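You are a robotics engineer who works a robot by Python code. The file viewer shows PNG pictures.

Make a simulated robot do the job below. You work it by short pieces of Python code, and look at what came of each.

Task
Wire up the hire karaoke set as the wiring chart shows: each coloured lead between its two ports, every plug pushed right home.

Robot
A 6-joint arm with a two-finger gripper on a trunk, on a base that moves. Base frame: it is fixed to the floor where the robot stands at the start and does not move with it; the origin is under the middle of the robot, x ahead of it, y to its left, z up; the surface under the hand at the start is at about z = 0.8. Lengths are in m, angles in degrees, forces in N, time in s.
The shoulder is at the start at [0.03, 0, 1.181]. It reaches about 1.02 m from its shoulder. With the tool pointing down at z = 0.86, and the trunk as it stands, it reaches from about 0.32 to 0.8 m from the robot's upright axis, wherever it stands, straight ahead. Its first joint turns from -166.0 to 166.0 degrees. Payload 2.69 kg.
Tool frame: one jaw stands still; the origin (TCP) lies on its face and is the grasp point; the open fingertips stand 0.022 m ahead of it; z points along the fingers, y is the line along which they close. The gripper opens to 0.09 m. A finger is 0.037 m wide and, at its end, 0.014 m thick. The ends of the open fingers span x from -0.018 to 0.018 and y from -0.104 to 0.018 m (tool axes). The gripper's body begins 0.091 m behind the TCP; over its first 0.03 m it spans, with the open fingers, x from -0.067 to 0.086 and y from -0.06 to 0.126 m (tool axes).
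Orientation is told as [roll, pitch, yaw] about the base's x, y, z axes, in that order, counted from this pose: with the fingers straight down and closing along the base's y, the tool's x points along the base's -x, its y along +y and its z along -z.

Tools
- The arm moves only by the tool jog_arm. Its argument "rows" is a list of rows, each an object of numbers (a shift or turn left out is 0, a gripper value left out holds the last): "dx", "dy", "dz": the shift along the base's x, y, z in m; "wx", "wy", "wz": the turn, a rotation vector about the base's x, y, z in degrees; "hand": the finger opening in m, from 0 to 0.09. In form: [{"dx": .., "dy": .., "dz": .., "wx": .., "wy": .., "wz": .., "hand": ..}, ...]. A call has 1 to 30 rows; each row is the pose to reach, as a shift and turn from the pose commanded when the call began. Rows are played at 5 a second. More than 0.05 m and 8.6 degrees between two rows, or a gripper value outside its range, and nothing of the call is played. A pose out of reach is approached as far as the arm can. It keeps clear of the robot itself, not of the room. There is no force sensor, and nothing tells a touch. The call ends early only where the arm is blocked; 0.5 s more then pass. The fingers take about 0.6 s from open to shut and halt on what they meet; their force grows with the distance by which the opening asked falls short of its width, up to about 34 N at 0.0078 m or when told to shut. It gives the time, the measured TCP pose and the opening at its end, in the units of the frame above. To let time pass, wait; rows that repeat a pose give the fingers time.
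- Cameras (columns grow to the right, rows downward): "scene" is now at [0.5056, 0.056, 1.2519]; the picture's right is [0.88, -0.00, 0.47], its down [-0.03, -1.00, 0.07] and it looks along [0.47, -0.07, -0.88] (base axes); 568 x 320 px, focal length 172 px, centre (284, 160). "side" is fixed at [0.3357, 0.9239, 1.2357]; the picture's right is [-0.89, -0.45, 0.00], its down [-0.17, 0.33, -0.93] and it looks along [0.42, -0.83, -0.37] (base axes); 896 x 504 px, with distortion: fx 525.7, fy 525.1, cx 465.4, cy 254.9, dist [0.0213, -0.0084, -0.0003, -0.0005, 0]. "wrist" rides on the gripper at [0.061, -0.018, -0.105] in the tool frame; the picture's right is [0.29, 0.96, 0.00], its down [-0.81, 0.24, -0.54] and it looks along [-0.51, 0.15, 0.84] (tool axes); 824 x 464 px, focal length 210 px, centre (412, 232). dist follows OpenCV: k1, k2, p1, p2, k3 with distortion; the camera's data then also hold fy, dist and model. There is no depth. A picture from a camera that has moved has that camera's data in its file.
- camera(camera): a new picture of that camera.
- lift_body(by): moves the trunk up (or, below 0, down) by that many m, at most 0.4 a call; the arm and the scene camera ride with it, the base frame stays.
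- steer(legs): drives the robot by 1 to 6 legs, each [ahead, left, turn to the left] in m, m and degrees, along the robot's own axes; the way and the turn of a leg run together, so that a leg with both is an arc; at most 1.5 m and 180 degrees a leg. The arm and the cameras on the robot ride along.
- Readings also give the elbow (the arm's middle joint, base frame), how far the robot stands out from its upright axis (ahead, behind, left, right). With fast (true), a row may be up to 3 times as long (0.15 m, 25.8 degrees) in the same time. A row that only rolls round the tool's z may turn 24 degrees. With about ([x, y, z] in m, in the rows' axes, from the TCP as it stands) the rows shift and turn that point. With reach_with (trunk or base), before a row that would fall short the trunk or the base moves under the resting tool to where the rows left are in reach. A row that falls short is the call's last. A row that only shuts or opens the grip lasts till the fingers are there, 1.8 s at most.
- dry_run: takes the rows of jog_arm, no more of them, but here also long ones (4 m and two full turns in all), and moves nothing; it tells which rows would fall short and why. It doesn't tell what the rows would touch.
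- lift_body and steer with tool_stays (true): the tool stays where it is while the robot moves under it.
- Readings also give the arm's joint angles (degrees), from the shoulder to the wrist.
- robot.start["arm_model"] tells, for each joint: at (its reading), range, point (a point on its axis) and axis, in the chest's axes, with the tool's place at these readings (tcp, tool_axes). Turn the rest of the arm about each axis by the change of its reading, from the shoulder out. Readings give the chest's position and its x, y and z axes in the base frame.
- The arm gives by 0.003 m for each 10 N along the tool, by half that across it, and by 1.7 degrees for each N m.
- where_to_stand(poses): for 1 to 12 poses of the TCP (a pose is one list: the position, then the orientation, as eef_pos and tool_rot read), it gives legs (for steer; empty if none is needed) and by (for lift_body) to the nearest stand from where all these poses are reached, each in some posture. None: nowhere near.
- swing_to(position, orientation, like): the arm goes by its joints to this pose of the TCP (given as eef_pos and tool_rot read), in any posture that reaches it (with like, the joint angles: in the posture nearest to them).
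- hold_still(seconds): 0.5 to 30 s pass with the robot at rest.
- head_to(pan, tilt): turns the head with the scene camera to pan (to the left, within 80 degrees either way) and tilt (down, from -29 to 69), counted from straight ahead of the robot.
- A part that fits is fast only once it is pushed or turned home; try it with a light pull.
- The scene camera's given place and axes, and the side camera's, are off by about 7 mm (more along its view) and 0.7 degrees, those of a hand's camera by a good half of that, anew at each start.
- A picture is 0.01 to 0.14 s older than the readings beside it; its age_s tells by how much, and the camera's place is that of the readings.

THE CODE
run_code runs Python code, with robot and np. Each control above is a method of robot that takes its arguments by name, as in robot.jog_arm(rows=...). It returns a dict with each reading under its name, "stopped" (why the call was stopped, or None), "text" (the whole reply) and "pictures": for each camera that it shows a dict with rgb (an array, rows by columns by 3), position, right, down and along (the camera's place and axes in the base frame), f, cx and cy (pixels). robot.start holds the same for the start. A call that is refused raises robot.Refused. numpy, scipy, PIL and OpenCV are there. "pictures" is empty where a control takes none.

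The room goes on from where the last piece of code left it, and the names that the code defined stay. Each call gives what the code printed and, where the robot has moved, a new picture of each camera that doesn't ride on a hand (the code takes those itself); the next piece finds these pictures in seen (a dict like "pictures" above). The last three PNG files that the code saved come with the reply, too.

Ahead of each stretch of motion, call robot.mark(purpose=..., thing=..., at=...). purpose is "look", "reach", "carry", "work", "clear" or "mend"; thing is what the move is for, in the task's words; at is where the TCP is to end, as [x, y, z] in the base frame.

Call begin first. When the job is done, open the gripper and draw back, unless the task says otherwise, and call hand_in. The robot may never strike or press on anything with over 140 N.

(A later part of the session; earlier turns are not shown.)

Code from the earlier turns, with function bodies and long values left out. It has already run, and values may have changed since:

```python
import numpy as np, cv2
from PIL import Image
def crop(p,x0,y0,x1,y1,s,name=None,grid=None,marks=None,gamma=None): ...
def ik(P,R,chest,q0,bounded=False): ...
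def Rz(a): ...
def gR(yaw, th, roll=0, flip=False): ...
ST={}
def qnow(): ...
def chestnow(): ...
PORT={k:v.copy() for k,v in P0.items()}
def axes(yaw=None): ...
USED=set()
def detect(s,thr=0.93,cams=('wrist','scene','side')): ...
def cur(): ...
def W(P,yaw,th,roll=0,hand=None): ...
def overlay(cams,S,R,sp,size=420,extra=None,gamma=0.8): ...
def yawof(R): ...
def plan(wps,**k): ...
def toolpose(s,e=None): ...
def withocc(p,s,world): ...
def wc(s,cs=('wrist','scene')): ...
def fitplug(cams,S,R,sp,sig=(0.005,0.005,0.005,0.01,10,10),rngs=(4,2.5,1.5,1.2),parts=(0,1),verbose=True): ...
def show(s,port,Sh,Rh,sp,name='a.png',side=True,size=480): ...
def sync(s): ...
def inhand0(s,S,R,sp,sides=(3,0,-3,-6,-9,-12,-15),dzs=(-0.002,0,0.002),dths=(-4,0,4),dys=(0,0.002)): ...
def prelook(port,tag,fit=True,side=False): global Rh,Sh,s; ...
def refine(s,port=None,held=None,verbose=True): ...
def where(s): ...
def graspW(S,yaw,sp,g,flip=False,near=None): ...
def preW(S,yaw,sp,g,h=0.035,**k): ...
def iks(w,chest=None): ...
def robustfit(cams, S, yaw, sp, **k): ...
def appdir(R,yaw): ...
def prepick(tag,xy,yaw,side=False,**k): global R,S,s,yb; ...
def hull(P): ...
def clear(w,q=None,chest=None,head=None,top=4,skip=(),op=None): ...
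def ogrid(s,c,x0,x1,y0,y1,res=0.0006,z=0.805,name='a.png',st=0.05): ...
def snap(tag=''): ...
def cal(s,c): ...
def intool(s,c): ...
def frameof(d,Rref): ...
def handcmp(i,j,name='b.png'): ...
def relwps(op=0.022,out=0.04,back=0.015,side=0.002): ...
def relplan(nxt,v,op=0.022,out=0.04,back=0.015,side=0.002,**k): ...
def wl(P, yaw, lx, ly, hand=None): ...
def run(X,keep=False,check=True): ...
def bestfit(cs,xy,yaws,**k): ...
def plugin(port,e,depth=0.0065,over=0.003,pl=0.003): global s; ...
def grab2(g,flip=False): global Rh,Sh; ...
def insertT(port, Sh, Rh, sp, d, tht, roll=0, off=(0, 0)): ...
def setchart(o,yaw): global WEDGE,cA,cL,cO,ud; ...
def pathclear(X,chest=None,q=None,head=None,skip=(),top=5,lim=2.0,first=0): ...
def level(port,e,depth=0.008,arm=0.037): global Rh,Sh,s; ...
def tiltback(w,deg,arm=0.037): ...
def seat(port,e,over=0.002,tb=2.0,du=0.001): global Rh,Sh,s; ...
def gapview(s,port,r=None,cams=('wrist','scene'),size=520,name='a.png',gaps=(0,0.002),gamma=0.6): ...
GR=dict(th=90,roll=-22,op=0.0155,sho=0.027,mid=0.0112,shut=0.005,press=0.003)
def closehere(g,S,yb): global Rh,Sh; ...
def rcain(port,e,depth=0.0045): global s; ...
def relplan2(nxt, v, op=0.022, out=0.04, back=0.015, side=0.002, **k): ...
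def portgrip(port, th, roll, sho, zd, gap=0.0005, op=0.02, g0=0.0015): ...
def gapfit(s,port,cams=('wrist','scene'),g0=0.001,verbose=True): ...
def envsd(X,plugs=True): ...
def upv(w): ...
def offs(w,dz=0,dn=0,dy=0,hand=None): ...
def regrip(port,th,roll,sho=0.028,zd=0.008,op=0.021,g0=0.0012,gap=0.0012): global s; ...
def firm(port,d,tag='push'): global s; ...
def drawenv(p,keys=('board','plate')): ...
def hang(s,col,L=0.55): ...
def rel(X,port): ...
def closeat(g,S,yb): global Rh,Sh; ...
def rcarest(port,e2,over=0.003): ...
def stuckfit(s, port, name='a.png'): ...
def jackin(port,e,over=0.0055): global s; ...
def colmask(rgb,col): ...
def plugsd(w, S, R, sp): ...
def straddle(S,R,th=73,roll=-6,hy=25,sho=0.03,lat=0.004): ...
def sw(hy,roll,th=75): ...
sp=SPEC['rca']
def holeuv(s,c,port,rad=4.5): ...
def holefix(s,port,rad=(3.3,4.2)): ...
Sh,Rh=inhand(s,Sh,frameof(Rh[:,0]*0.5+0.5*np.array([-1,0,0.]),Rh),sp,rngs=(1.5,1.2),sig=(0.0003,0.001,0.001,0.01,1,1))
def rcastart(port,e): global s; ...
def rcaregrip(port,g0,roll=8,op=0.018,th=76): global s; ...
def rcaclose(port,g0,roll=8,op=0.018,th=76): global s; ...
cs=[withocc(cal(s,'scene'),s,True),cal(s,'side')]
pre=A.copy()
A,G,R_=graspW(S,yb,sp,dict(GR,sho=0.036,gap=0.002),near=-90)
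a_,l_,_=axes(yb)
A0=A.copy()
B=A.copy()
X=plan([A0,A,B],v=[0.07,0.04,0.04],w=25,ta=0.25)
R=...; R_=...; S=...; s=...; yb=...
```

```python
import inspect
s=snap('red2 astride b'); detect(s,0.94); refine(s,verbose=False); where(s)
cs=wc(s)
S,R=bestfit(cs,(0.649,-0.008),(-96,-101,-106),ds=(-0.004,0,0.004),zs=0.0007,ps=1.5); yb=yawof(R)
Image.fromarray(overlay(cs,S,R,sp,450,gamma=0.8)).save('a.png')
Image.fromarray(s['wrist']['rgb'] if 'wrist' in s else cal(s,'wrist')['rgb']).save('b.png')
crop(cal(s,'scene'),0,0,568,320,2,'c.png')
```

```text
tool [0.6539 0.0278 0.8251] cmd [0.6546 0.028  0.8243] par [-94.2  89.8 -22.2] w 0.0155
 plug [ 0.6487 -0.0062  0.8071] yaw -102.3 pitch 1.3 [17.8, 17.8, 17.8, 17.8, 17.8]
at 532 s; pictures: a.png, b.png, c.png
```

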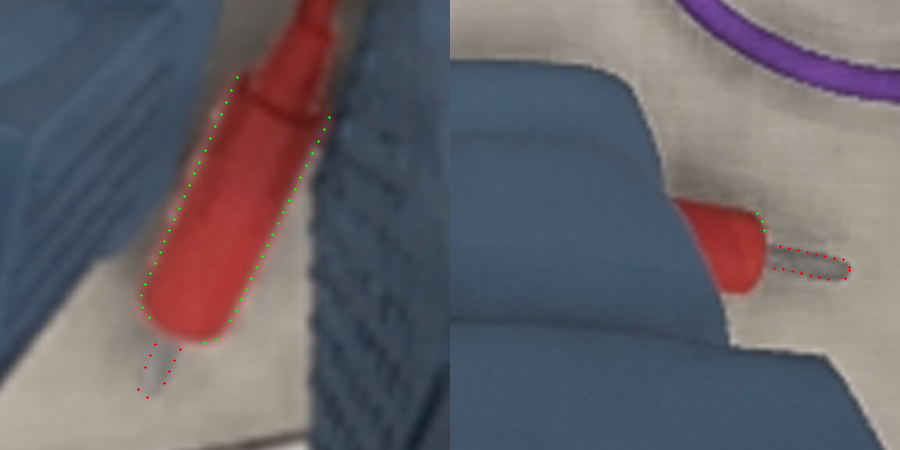

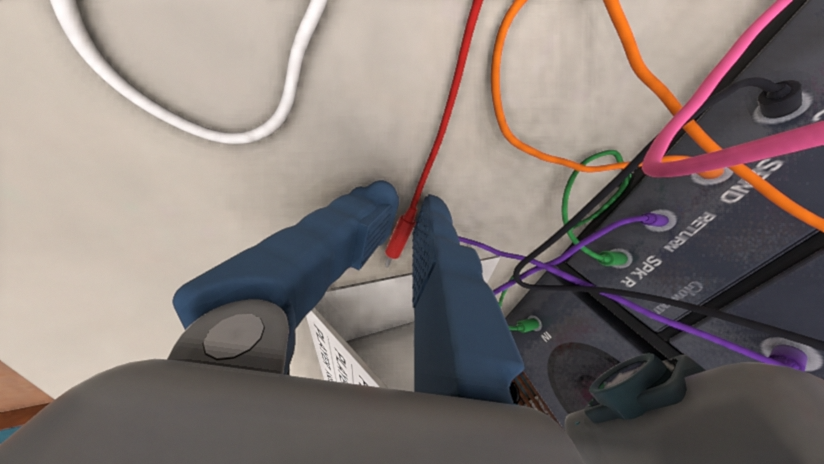

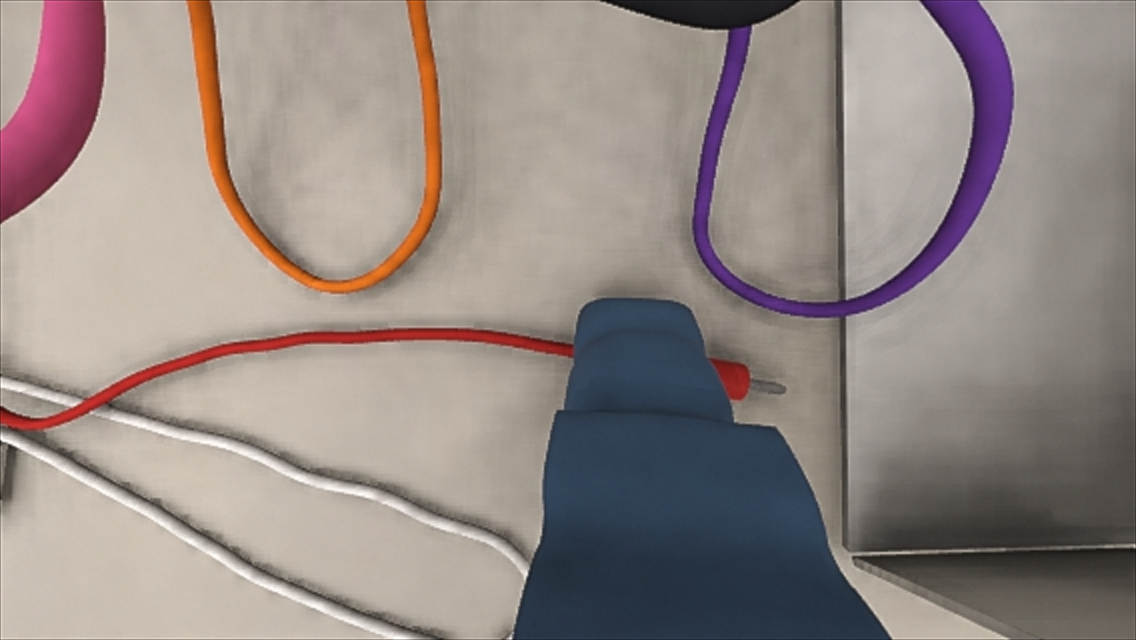

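```python
for yy in (yb,yb+4):
  for sho in (0.027,0.029):
    g=dict(GR,sho=sho); A,G,R_=graspW(S,yy,sp,g,near=ST['yaw']); print(yy,sho,G.round(4),clear(G,ik(G[:3],gR(*G[3:6]),chestnow(),qnow())[0],top=4))
print(clear(cur()[0],qnow(),top=4)); print(qnow())
```

```text
-102.34251018391298 0.027 [   0.6568    0.0197    0.8174 -102.3425   90.      -22.        0.0155] [(-10.0, 'mov', 'table'), (-1.9, 'fix', 'table'), (13.0, 'head', 'board'), (20.1, 'teal', 'board')]
-102.34251018391298 0.029 [   0.6572    0.0216    0.8174 -102.3425   90.      -22.        0.0155] [(-10.0, 'mov', 'table'), (-1.9, 'fix', 'table'), (14.9, 'head', 'board'), (21.3, 'teal', 'board')]
-98.34251018391298 0.027 [  0.655    0.0202   0.8174 -98.3425  90.     -22.       0.0155] [(-10.0, 'mov', 'table'), (-1.9, 'fix', 'table'), (15.7, 'head', 'board'), (18.5, 'teal', 'board')]
-98.34251018391298 0.029 [  0.6552   0.0222   0.8174 -98.3425  90.     -22.       0.0155] [(-10.0, 'mov', 'table'), (-1.9, 'fix', 'table'), (17.7, 'head', 'board'), (19.8, 'teal', 'board')]
[(-3.1, 'mov', 'table'), (5.0, 'fix', 'table'), (23.7, 'teal', 'board'), (25.4, 'head', 'board')]
[ 31.4  23.  126.1  42.8  14.7  22.4]
at 532 s; pictures: none, as the robot has not moved
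```

```python
g=dict(GR,sho=0.028)
robot.mark(purpose='reach',thing='second plug of the red lead',at=[0.656,0.021,0.818])
r=closeat(g,S,yb+2.5)
s=snap('red2 held'); refine(s,verbose=False); where(s)
Sh,Rh=inhand0(s,Sh,Rh,sp); show(s,None,Sh,Rh,sp,side=False)
```

```text
t 538.4 P [0.655, 0.022, 0.8216] err(n,l,u) mm [-0.9  0.9  4.2] ang err [0.  0.  0.3] w 0.008 q [ 31.  24. 126.  38.  13.  33.] chest z 0.9893
 tool [0.6543 0.0224 0.8209] cmd [0.6558 0.021  0.8174] par [-99.8  89.9 -21.7] w 0.008
 scores [18.7, 18.7, 18.6]
 fit n [(44, 16), (0, 26)] med res 0.25 sig [0.15 0.08 0.19] [0.  0.7 0.5]
 in hand S [-29.1  -5.2  12.7] theta 92.5 side -1.7 tip [-42.5  -5.6  12.1]
at 538 s; pictures: scene, side, a.png
```

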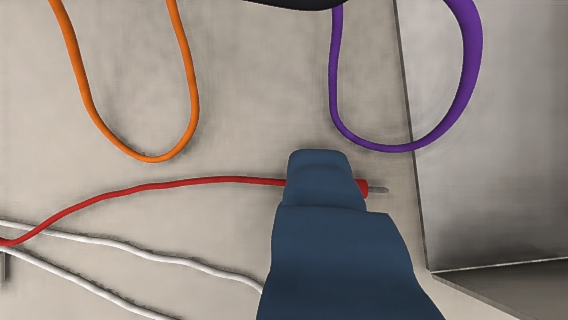

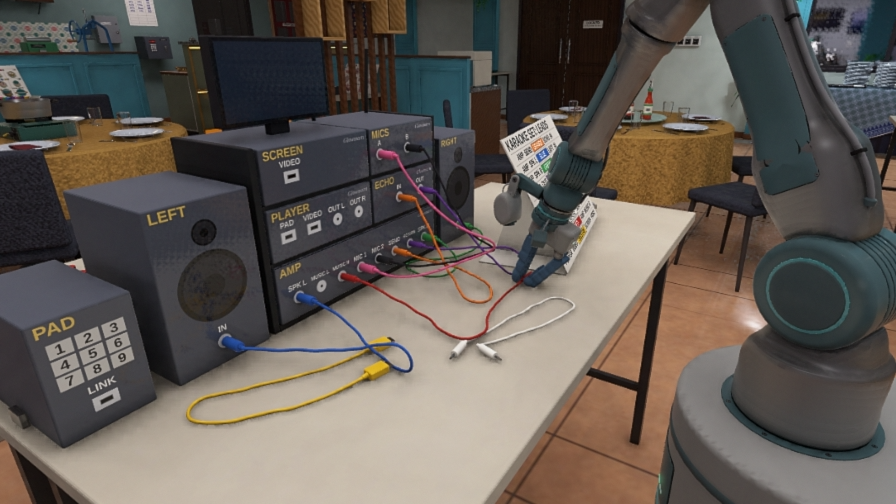

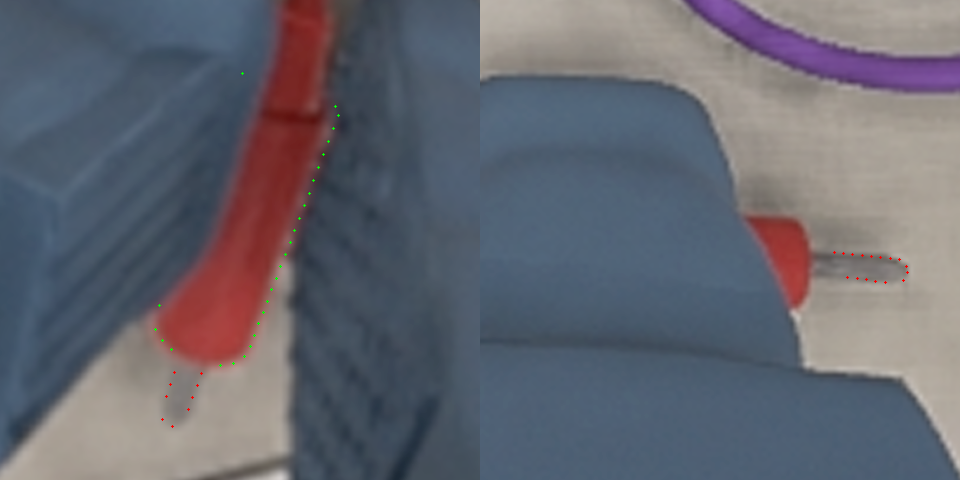

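```python
port='OUTR'; print(PORT[port])
for roll in (0,4,8,12,16):
    w=insertT(port,Sh,Rh,sp,0.008,80,roll); G=portgrip(port,76,roll,0.026,0.005,gap=0.002,op=0.018,g0=0.0)
    print(roll,w.round(3),clear(w,top=3,op=0.008),clear(G,top=3))
for roll in (8,):
    wi=insertT(port,Sh,Rh,sp,-0.005,80,roll); wp=insertT(port,Sh,Rh,sp,-0.05,80,roll)
    sync(s); c=cur()[0]
    w1=c.copy(); w1[:3]+=[-0.008,0.022,0.035]; w1[3]+=5
    w2=W([0.63,0.13,0.93],-60,86,-12); w3=W([0.70,0.205,0.985],-20,82,0)
    X=plan([w1,w2,w3,wp,wi],v=[0.1,0.2,0.2,0.18,0.07],w=45); print(pathclear(X,first=1))
```

```text
[0.9179 0.1914 0.956 ]
0 [ 0.882  0.199  0.961 -3.75  80.006  0.374    nan] [(5.5, 'body', 'MA'), (6.8, 'teal', 'stack'), (12.6, 'mov', 'MA')] [(5.1, 'fix', 'stack'), (5.7, 'teal', 'stack'), (7.9, 'body', 'MA')]
4 [ 0.882  0.199  0.96  -3.745 80.123  4.373    nan] [(6.8, 'teal', 'stack'), (13.1, 'body', 'MA'), (15.3, 'fix', 'stack')] [(5.1, 'fix', 'stack'), (5.7, 'teal', 'stack'), (8.5, 'mov', 'stack')]
8 [ 0.882  0.2    0.96  -3.732 80.243  8.371    nan] [(6.8, 'teal', 'stack'), (15.3, 'fix', 'stack'), (17.1, 'mov', 'stack')] [(5.1, 'fix', 'stack'), (5.7, 'teal', 'stack'), (8.5, 'mov', 'stack')]
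12 [ 0.882  0.2    0.96  -3.71  80.364 12.369    nan] [(6.8, 'teal', 'stack'), (15.3, 'fix', 'stack'), (17.1, 'mov', 'stack')] [(5.1, 'fix', 'stack'), (5.7, 'teal', 'stack'), (8.5, 'mov', 'stack')]
16 [ 0.883  0.2    0.959 -3.679 80.49  16.367    nan] [(6.8, 'teal', 'stack'), (15.3, 'fix', 'stack'), (17.1, 'mov', 'stack')] [(5.1, 'fix', 'stack'), (5.7, 'teal', 'stack'), (8.5, 'mov', 'stack')]
rows 20 ok True qmin [  1.   9.  77. -10.  13.   6.] qmax [ 31.  36. 127.  38.  59.  37.] step [3. 5. 6. 6. 5. 4.] end [  1.  36.  77. -10.  59.   6.] err 0.0
 clear [(10.1, 'mov', 'table', 1), (14.4, 'fix', 'table', 1), (19.8, 'teal', 'stack', 19), (23.4, 'body', 'MA', 19), (25.2, 'head', 'board', 1)]
True
at 538 s; pictures: none, as the robot has not moved
```

```python
robot.mark(purpose='carry',thing='second plug of the red lead to PLAYER OUT R',at=[float(v) for v in wi[:3]])
run(X); e=prelook(port,'OUTR pre'); holefix(s,port)
```

```text
t 543.5 P [0.8715, 0.1993, 0.9573] err(n,l,u) mm [ 2.1 -1.5 -2.6] ang err [0.  0.3 0. ] w 0.008 q [  2.  35.  78. -10.  58.   6.] chest z 0.9894
 rings wMUSL:40/0.13 wPPAD:42/0.33 wPVID:42/0.37 wOUTR:28/0.08 sOUTL:34/0.09 sOUTR:36/0.06 e [ 0.4  0.3 -1. ] [-0.03  0.01 -0.  ] dport [ 0.01 -0.08 -0.02]
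 tip rel. port (in,left,up) mm [-3.39 -0.71 -4.1 ] axis yaw,pitch,roll [  1.7  12.1 -28.2]
 fit n [(42, 14), (0, 17)] med res 0.13 sig [0.14 0.11 0.2 ] [0.  0.6 0.5]
 in hand S [-29.2  -5.5  12.2] theta 87.1 side -0.6 tip [-42.6  -5.7  12.9]
 tip rel. port (in,left,up) mm [-3.09 -0.86 -4.8 ] axis yaw,pitch,roll [  2.1   6.6 -28.7]
 hole rel [-0.2  0.1  0.1] [array([ 0. , -0.1]), array([0.1, 0.1])]
at 543 s; pictures: scene, side, a.png
```

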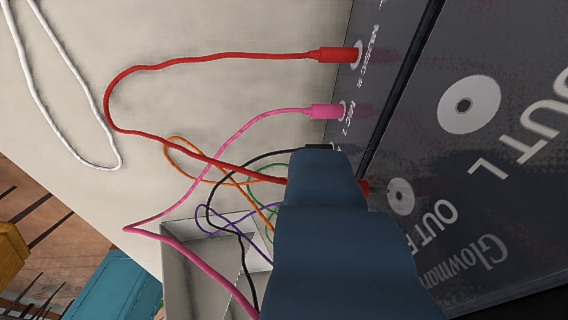

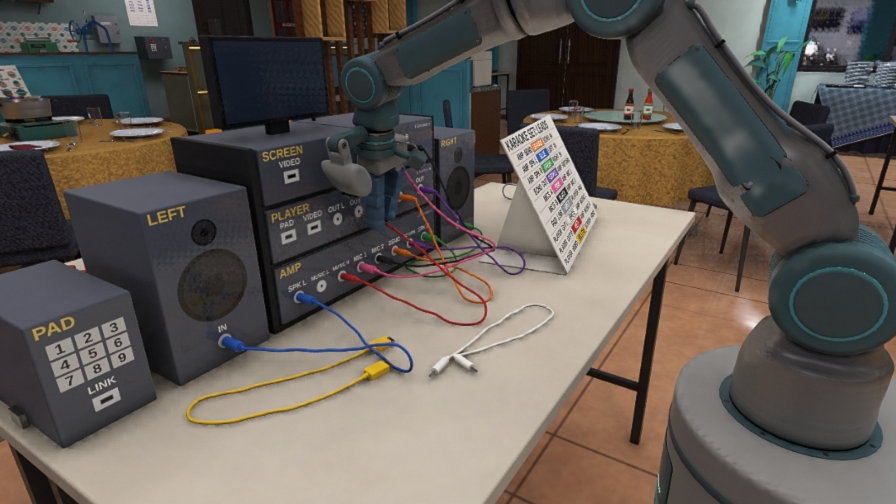

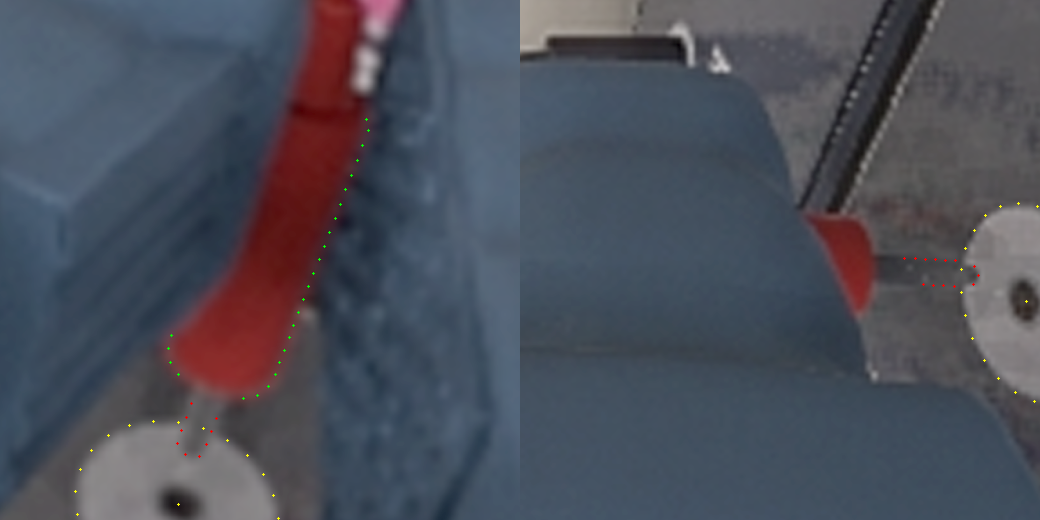

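```python
e3=rcastart(port,e); print(e3)
```

```text
t 544.9 P [0.8763, 0.2002, 0.9606] err(n,l,u) mm [-2.9  0.5 -1.6] ang err [0.1 0.1 0. ] w 0.008 q [  2.  36.  75. -10.  60.   5.] chest z 0.9889
 tip rel. port (in,left,up) mm [ 2.88 -0.15 -0.23] axis yaw,pitch,roll [  2.2   6.5 -28.7]
 in hand S [-28.3  -5.4  12.1] theta 87.3 side -0.2 tip [-41.7  -5.4  12.7]
 slip mm 1.0
t 546.0 P [0.8812, 0.2005, 0.9626] err(n,l,u) mm [-3.2 -0.3 -4. ] ang err [ 0.1  0.7 -0.1] w 0.008 q [  2.  37.  73. -10.  61.   5.] chest z 0.9888
 fit n [(40, 0), (0, 0)] med res 0.10 sig [1.11 0.53 0.79] [0.  1.6 1.1]
 in hand S [-29.3  -5.2  14.7] theta 79.8 side 1.0 tip [-42.5  -5.   17.1]
 tip rel. port (in,left,up) mm [ 7.34  0.27 -3.26] axis yaw,pitch,roll [  2.6  -1.5 -28.8]
[ 0.0073  0.0003 -0.0033]
at 546 s; pictures: scene, side, c.png, a.png
```

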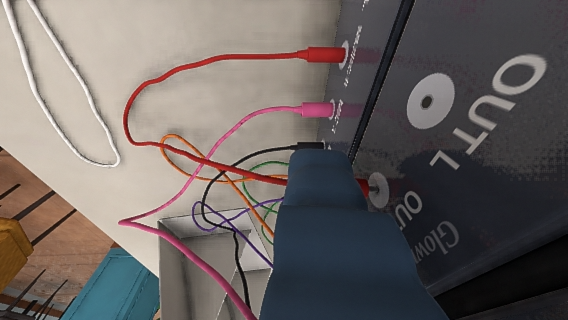

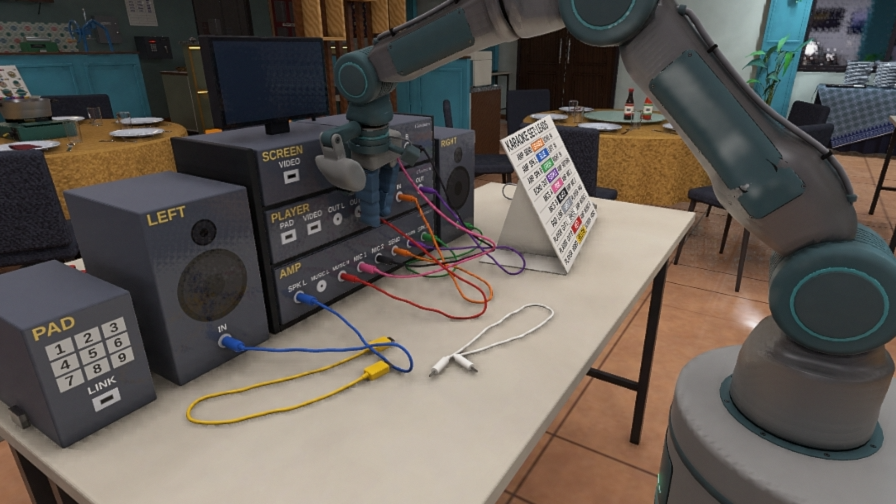

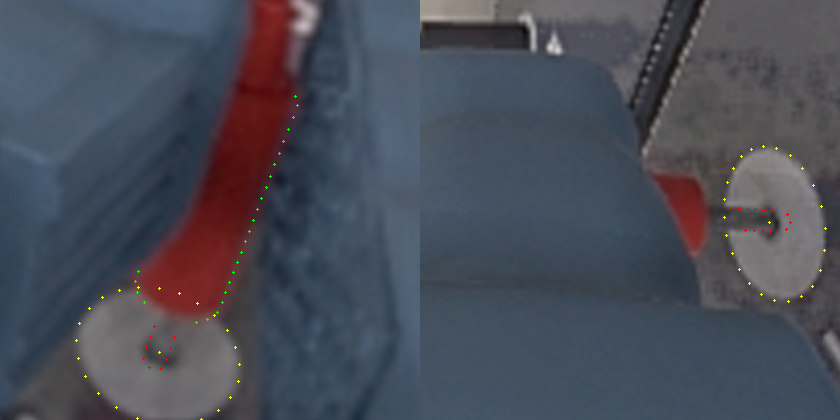

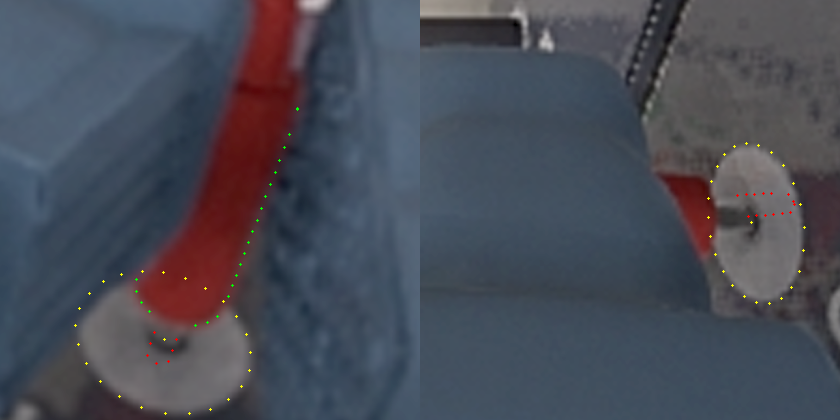

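```python
print(rcaregrip(port,0.0075,8))
```

```text
rows 4 ok True qmin [  1.  35.  73. -11.  54.   5.] qmax [  2.  37.  78. -10.  61.   8.] step [0. 1. 2. 1. 4. 2.] end [  1.  35.  78. -11.  54.   8.] err 0.0
 clear [(6.9, 'teal', 'stack', 0), (12.6, 'fix', 'stack', 3), (16.0, 'mov', 'stack', 3), (22.0, 'body', 'stack', 0), (22.1, 'body', 'MA', 0)]
t 547.3 P [0.884, 0.2019, 0.9571] err(n,l,u) mm [-0.1 -0.9 -2.2] ang err [-0.   0.2 -0.3] w 0.0178 q [  1.  35.  79. -10.  53.   8.] chest z 0.9893
[(9.5, np.float64(10.0), 2, -2), (9.4, np.float64(11.0), 2, -2), (9.3, np.float64(11.0), 2, 0), (9.2, np.float64(9.0), 2, -2), (9.2, np.float64(10.0), 2, 0), (9.0, np.float64(8.0), 2, 2)]
(np.float32(9.54164), np.float64(0.01), 2, -2, array([0.908 , 0.1919, 0.9565]), array([[ 0.9976,  0.0599,  0.0348],
       [-0.0599,  0.9982, -0.0021],
       [-0.0349,  0.    ,  0.9994]]))
at 547 s; pictures: scene, side, b.png
```

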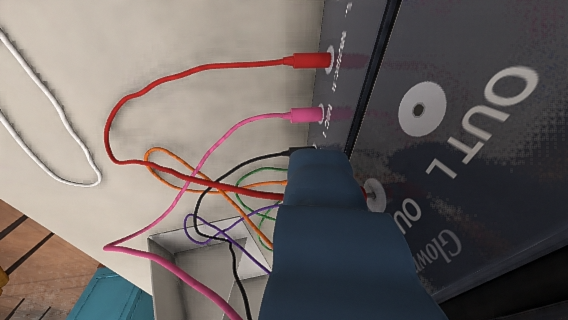

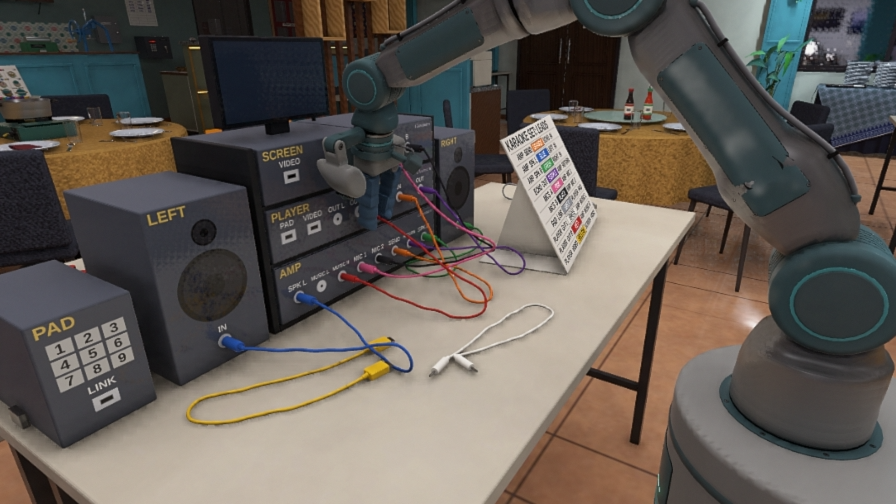

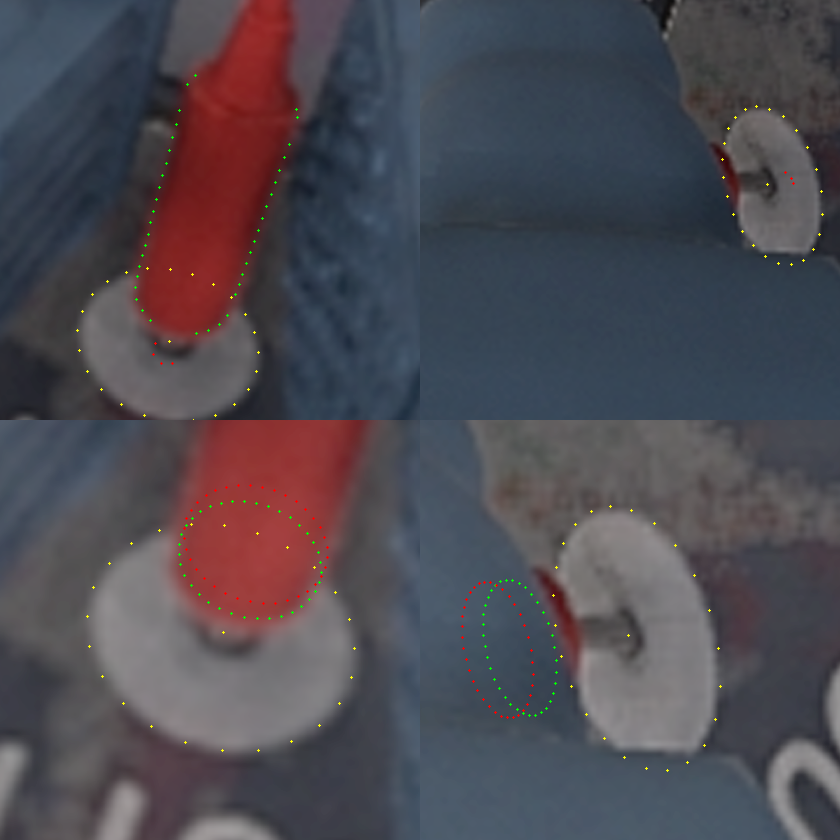

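```python
rcaclose(port,0.0078,8); mv,lag=firm(port,0.0145)
```

```text
t 548.6 P [0.8854, 0.2003, 0.9604] err(n,l,u) mm [ 1.8 -0.1  0.3] ang err [0.2 0.7 0.1] w 0.0102 q [  2.  35.  78. -11.  54.   8.] chest z 0.9893
 w 0.0102
t 549.8 P [0.8922, 0.1991, 0.9608] err(n,l,u) mm [-5.8 -0.7  0.7] ang err [ 0.1  0.7 -0. ] w 0.0102 q [  2.  36.  75. -10.  56.   7.] chest z 0.9882
 gap OUTR {'wrist': -0.03, 'scene': 0.5}
 moved mm 7.00 lag 7.4
at 550 s; pictures: scene, side, a.png
```

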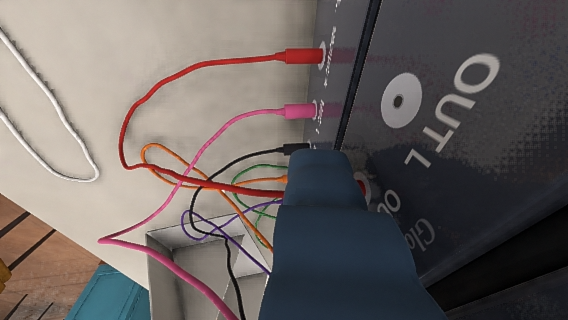

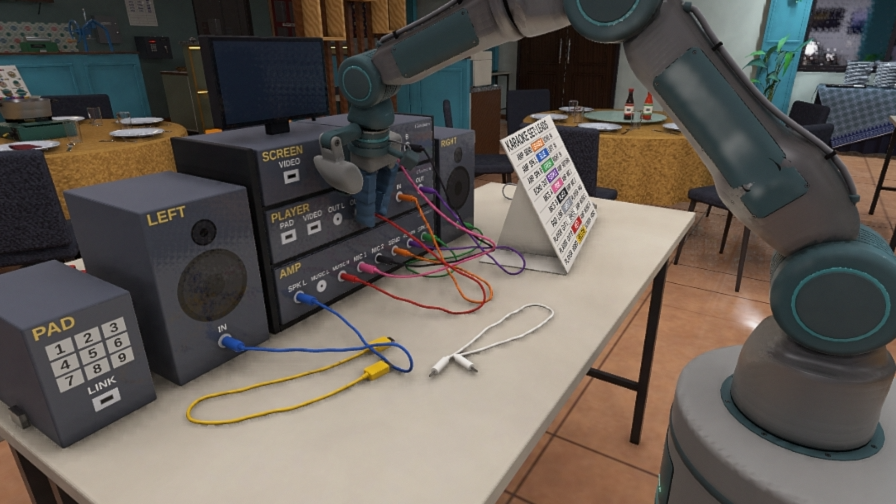

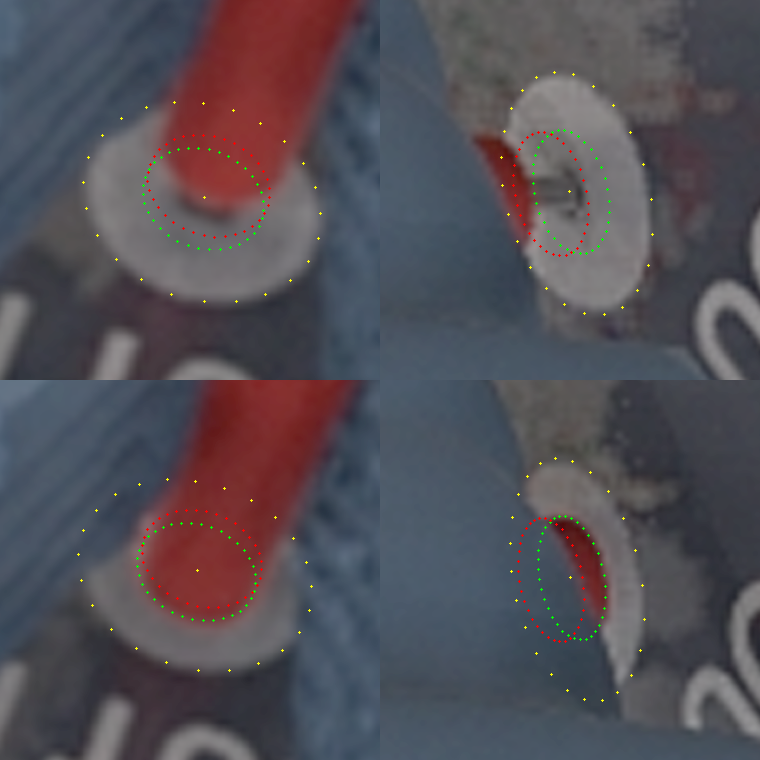

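```python
firm(port,-lag-0.002,'pull'); USED.add('OUTR')
a=ogrid(s,'side',0.5,0.85,0.02,0.5,res=0.0006,z=0.806,name=None); b=ogrid(s,'wrist',0.5,0.85,0.02,0.5,res=0.0006,z=0.806,name=None)
Image.fromarray(np.hstack([a,b])).save('b.png'); Image.fromarray(s['wrist']['rgb']).save('c.png')
```

```text
t 550.6 P [0.892, 0.1989, 0.9604] err(n,l,u) mm [ 3.3 -0.9  0.3] ang err [ 0.3  0.3 -0. ] w 0.0102 q [  2.  35.  77. -10.  54.   7.] chest z 0.9891
 gap OUTR {'wrist': 0.06, 'scene': 0.5}
 moved mm -0.05 lag -2.0
at 551 s; pictures: scene, side, a.png, b.png, c.png
```

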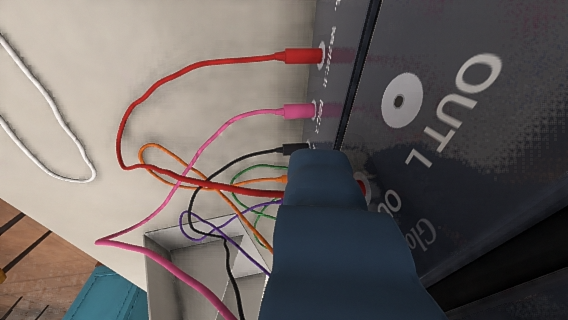

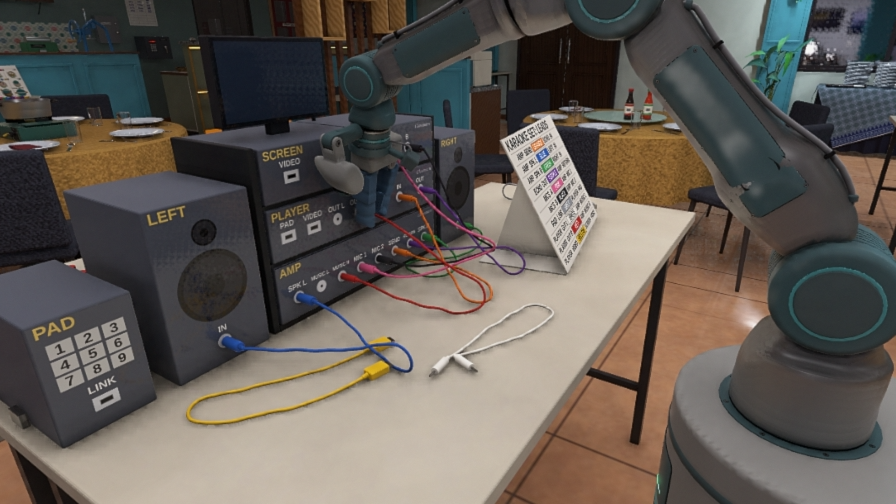

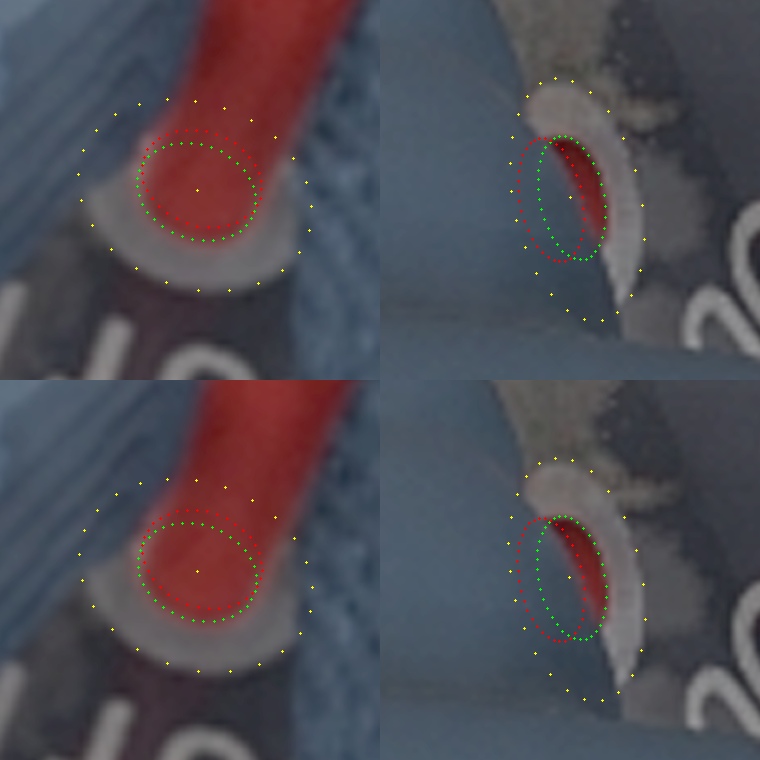

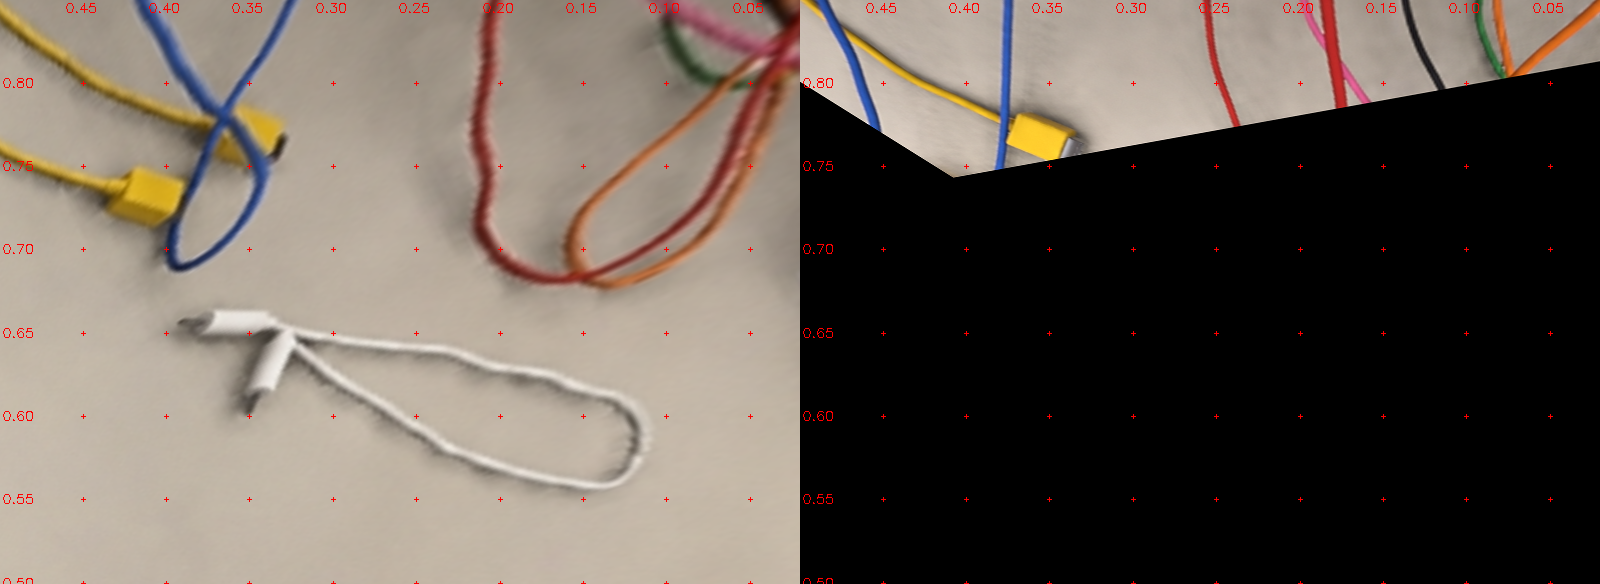

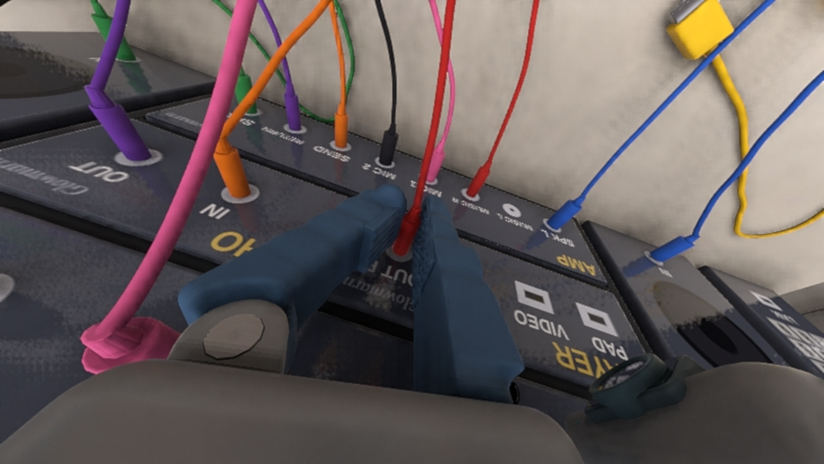

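```python
p=cal(s,'side'); crop(p,420,335,490,385,14,'b.png',grid=10)
S1,R1=bestfit([p],(0.657,0.371),(85,90,95),ds=(-0.003,0,0.003),zs=0.0003,ps=1)
S2,R2=bestfit([p],(0.617,0.343),(148,155,162),ds=(-0.003,0,0.003),zs=0.0003,ps=1)
Image.fromarray(np.hstack([overlay([p],S1,R1,sp),overlay([p],S2,R2,sp)])).save('a.png')
```

```text
plug [0.657  0.3716 0.8061] yaw 89.6 pitch 0.0 [12.0, 11.9, 11.9, 11.9, 11.9]
 plug [0.621  0.3424 0.8061] yaw 154.7 pitch -0.0 [13.7, 13.6, 13.6, 13.5, 13.2]
at 551 s; pictures: b.png, a.png
```

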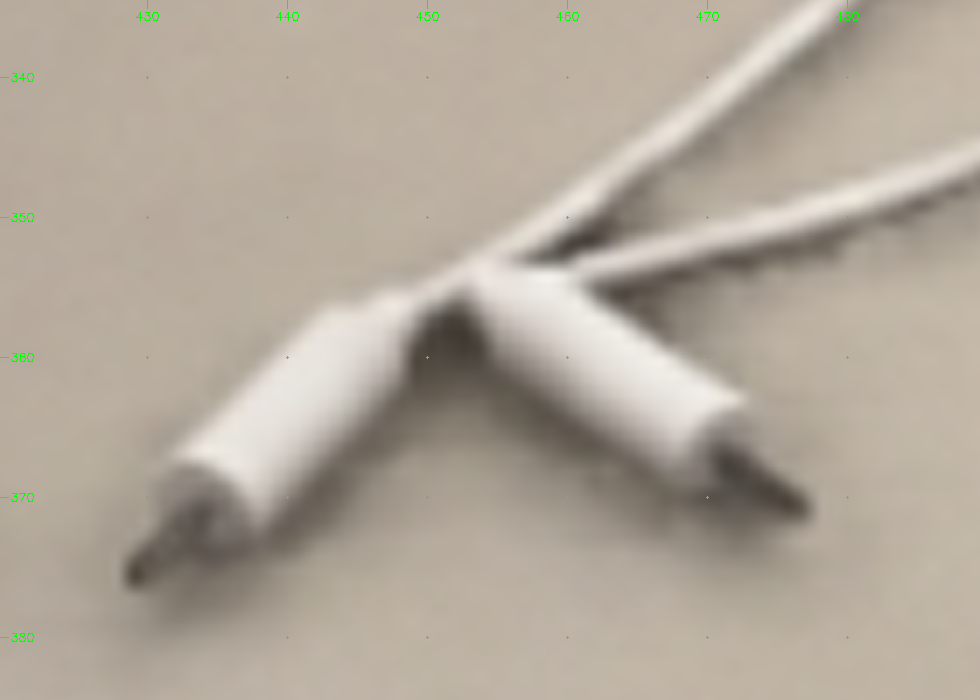

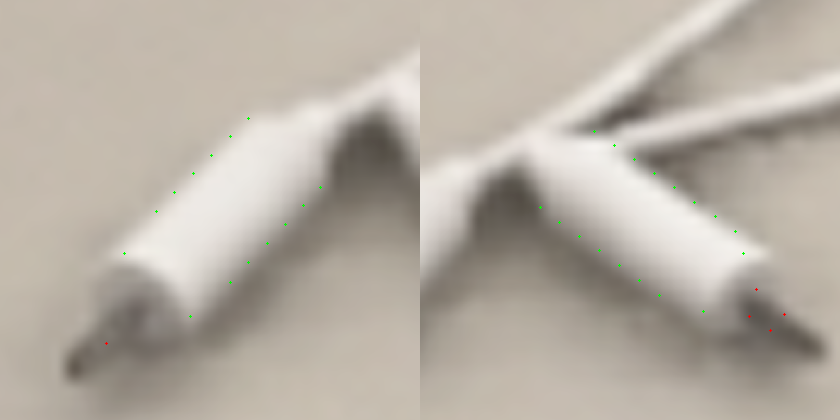

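```python
S,yb=S1,89.6; g=dict(GR,sho=0.013)
pw=preW(S,yb,sp,g,h=0.035,near=90); print(pw.round(3))
nx=[W([0.79,0.24,1.01],15,82,2,0.018),W([0.70,0.33,0.93],70,88,-15,0.0155),pw]
X=relplan2(nx,[0.2,0.22,0.15],op=0.02,out=0.035,back=0.02,w=50); print(pathclear(X,first=4))
A,G,R_=graspW(S,yb,sp,g,near=90); print(plugsd(A,S2,R2,sp),plugsd(A,S1,R1,sp))
for sho in (0.016,0.02,0.024,0.027): print(sho,plugsd(graspW(S,yb,sp,dict(g,sho=sho),near=90)[0],S2,R2,sp))
```

```text
[  0.67    0.358   0.856  89.6    90.    -22.      0.016]
rows 18 ok True qmin [-11.  22.  76. -10.  54. -82.] qmax [ 2. 36. 99. 10. 69.  7.] step [ 2.  4.  5.  4.  2. 11.] end [-11.  34.  99.   4.  69. -82.] err 0.0
 clear [(6.3, 'fix', 'OUTR', 4), (14.4, 'mov', 'OUTR', 4), (18.3, 'teal', 'stack', 4), (18.6, 'fix', 'stack', 4), (21.2, 'mov', 'stack', 4)]
True
[0.9, 17.0] [1.6, 4.3]
0.016 [-1.4, 16.1]
0.02 [-3.6, 12.5]
0.024 [-4.0, 9.0]
0.027 [-4.9, 6.3]
at 551 s; pictures: none, as the robot has not moved
```

```python
robot.mark(purpose='clear',thing='red plug in PLAYER OUT R',at=[float(v) for v in X[4][:3]])
robot.mark(purpose='reach',thing='first plug of the white lead',at=[float(v) for v in pw[:3]])
run(X); prepick('white1 pre',S1[:2],89.6,side=True,zs=0.0007,ps=1.5)
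cs=wc(s)+[cal(s,'side')]; S2,R2=robustfit(cs,S2[:2],155,sp,zs=0.0007,ps=1.5)
Image.fromarray(overlay(cs,S2,R2,sp,400)).save('b.png'); Image.fromarray(s['wrist']['rgb']).save('c.png')
```

```text
t 555.1 P [0.6705, 0.3585, 0.8562] err(n,l,u) mm [ 1.   0.1 -0.2] ang err [ 0.  -0.3  0. ] w 0.0151 q [-10.  34.  99.   4.  69. -82.] chest z 0.9888
 plug [0.6572 0.3788 0.8059] yaw 89.3 pitch -0.5 scores [23.5, 19.0, 18.8, 13.8, 13.7]
 plug [0.6177 0.3451 0.8072] yaw 155.7 pitch -0.1 scores [23.2, 18.0, 17.8, 17.6, 17.2]
at 555 s; pictures: scene, side, a.png, b.png, c.png
```

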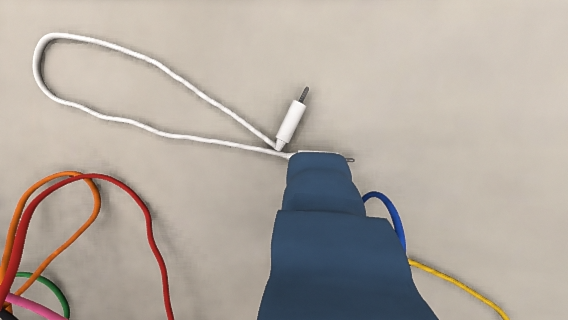

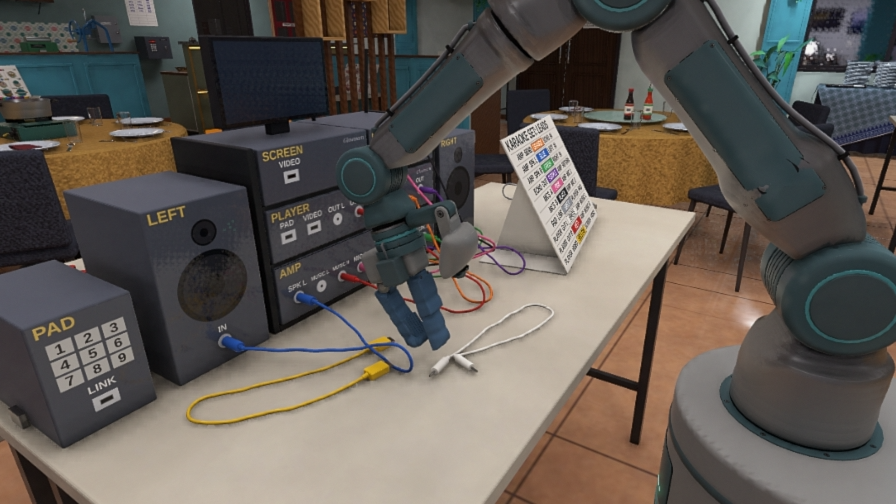

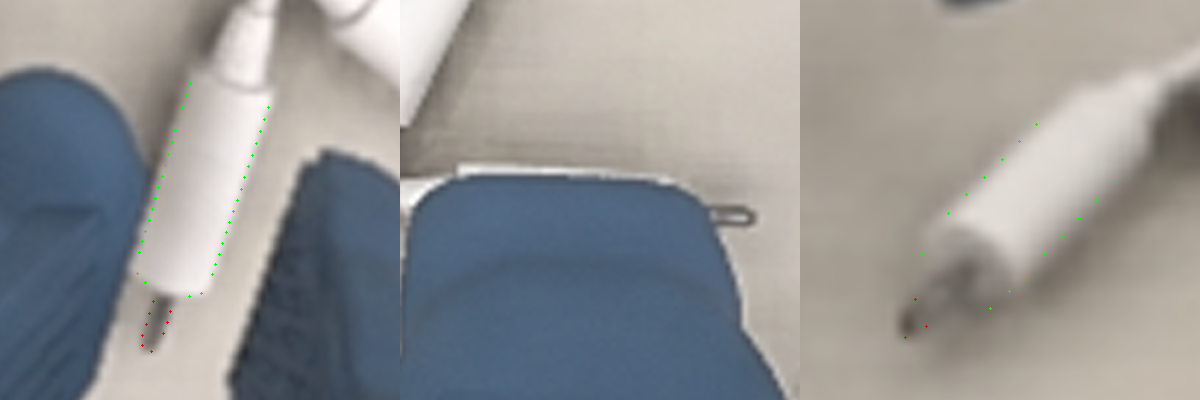

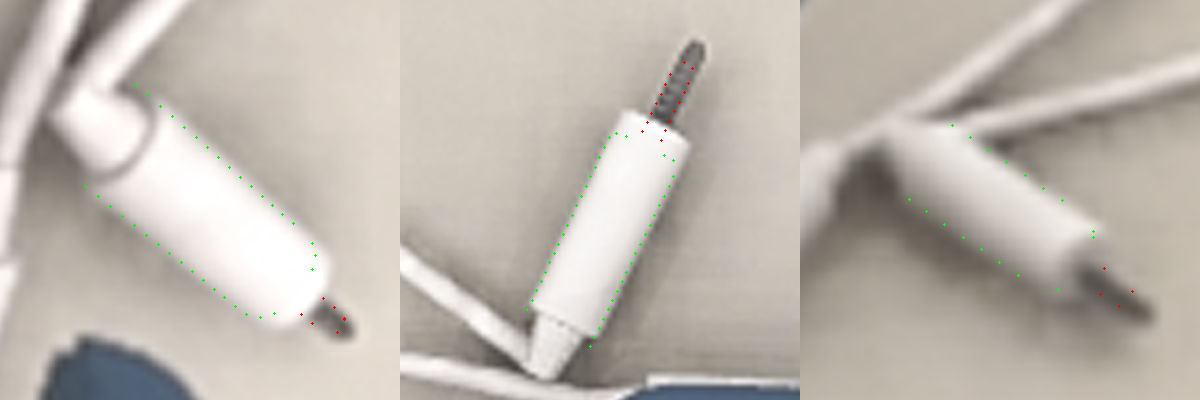

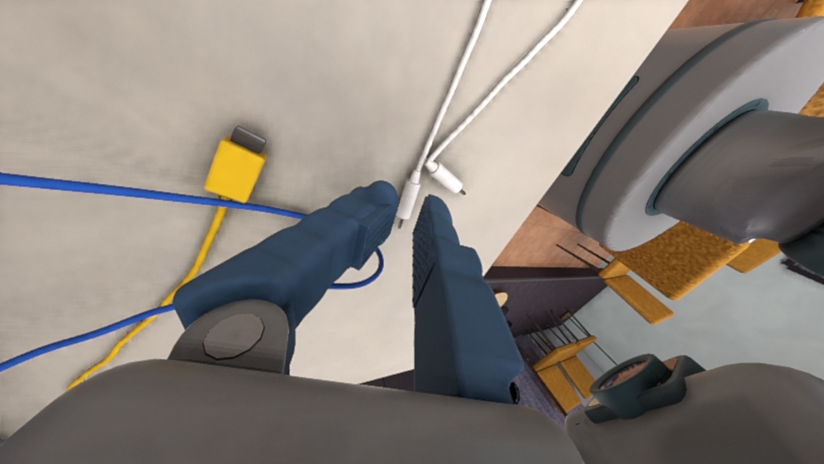

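```python
S2=np.array([0.614,0.3467,0.8056]); S1,R1=S.copy(),R.copy()
for sho in (0.016,0.02,0.024,0.027): print(sho,plugsd(graspW(S,yb,sp,dict(GR,sho=sho),near=90)[0],S2,R2,sp))
sync(s); g=dict(GR,sho=0.017); A,G,R_=graspW(S,yb,sp,g,near=90); A0=A.copy(); A0[:3]+=appdir(R_,yb)*0.016
A2,G2,_=graspW(S,yb,sp,dict(GR,sho=0.0275),near=90)
X=plan([A0,A],v=[0.07,0.04],w=25,ta=0.3); X[:,6]=GR['op']
rows=[(A*0.5+A2*0.5)*0.8+G2*0.2*1.0,A2*0.65+G2*0.35]
for h in (GR['mid'],GR['mid'],GR['shut'],GR['shut'],0.0015,0.0015):
    q=G2.copy(); q[6]=h; rows.append(q)
X=np.vstack([X,rows]); print(X.round(4))
r=run(X,keep=True); Sh=R_.T@(S-np.array(r['eef_pos'])); Sh[1]=-sp['r']; Rh=R_.T@Rz(yb)
s=snap('white1 held'); refine(s,verbose=False); where(s); Sh,Rh=inhand0(s,Sh,Rh,sp); show(s,None,Sh,Rh,sp,side=False)
```

```text
0.016 [3.5, 21.0]
0.02 [0.3, 17.3]
0.024 [-2.5, 13.7]
0.027 [-2.9, 11.0]
[[  0.6691   0.3593   0.8531  89.6093  89.6941 -21.9087   0.0155]
 [  0.6642   0.3611   0.8422  89.4059  89.9115 -21.9736   0.0155]
 [  0.6604   0.3618   0.8332  89.3231  90.     -22.       0.0155]
 [  0.6576   0.3618   0.8264  89.3231  90.     -22.       0.0155]
 [  0.6566   0.3618   0.8239  89.3231  90.     -22.       0.0155]
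 [  0.6562   0.3555   0.8226  89.3231  90.     -22.       0.0155]
 [  0.6559   0.3513   0.8216  89.3231  90.     -22.       0.0155]
 [  0.6549   0.3513   0.8174  89.3231  90.     -22.       0.0112]
 [  0.6549   0.3513   0.8174  89.3231  90.     -22.       0.0112]
 [  0.6549   0.3513   0.8174  89.3231  90.     -22.       0.005 ]
 [  0.6549   0.3513   0.8174  89.3231  90.     -22.       0.005 ]
 [  0.6549   0.3513   0.8174  89.3231  90.     -22.       0.0015]
 [  0.6549   0.3513   0.8174  89.3231  90.     -22.       0.0015]]
t 558.3 P [0.6539, 0.3515, 0.8207] err(n,l,u) mm [-1.1  0.1  3.3] ang err [0.2 0.  0.1] w 0.0079 q [-10.  35. 103.   4.  63. -82.] chest z 0.9889
 tool [0.6543 0.3506 0.8207] cmd [0.6549 0.3513 0.8174] par [ 89.5  89.9 -21.9] w 0.0079
 scores [25.8, 25.8, 25.8]
 fit n [(39, 14), (0, 26)] med res 0.18 sig [0.14 0.1  0.17] [0.  0.8 0.5]
 in hand S [-27.9  -4.9  12.6] theta 89.5 side -1.1 tip [-41.3  -5.2  12.8]
at 558 s; pictures: scene, side, a.png
```

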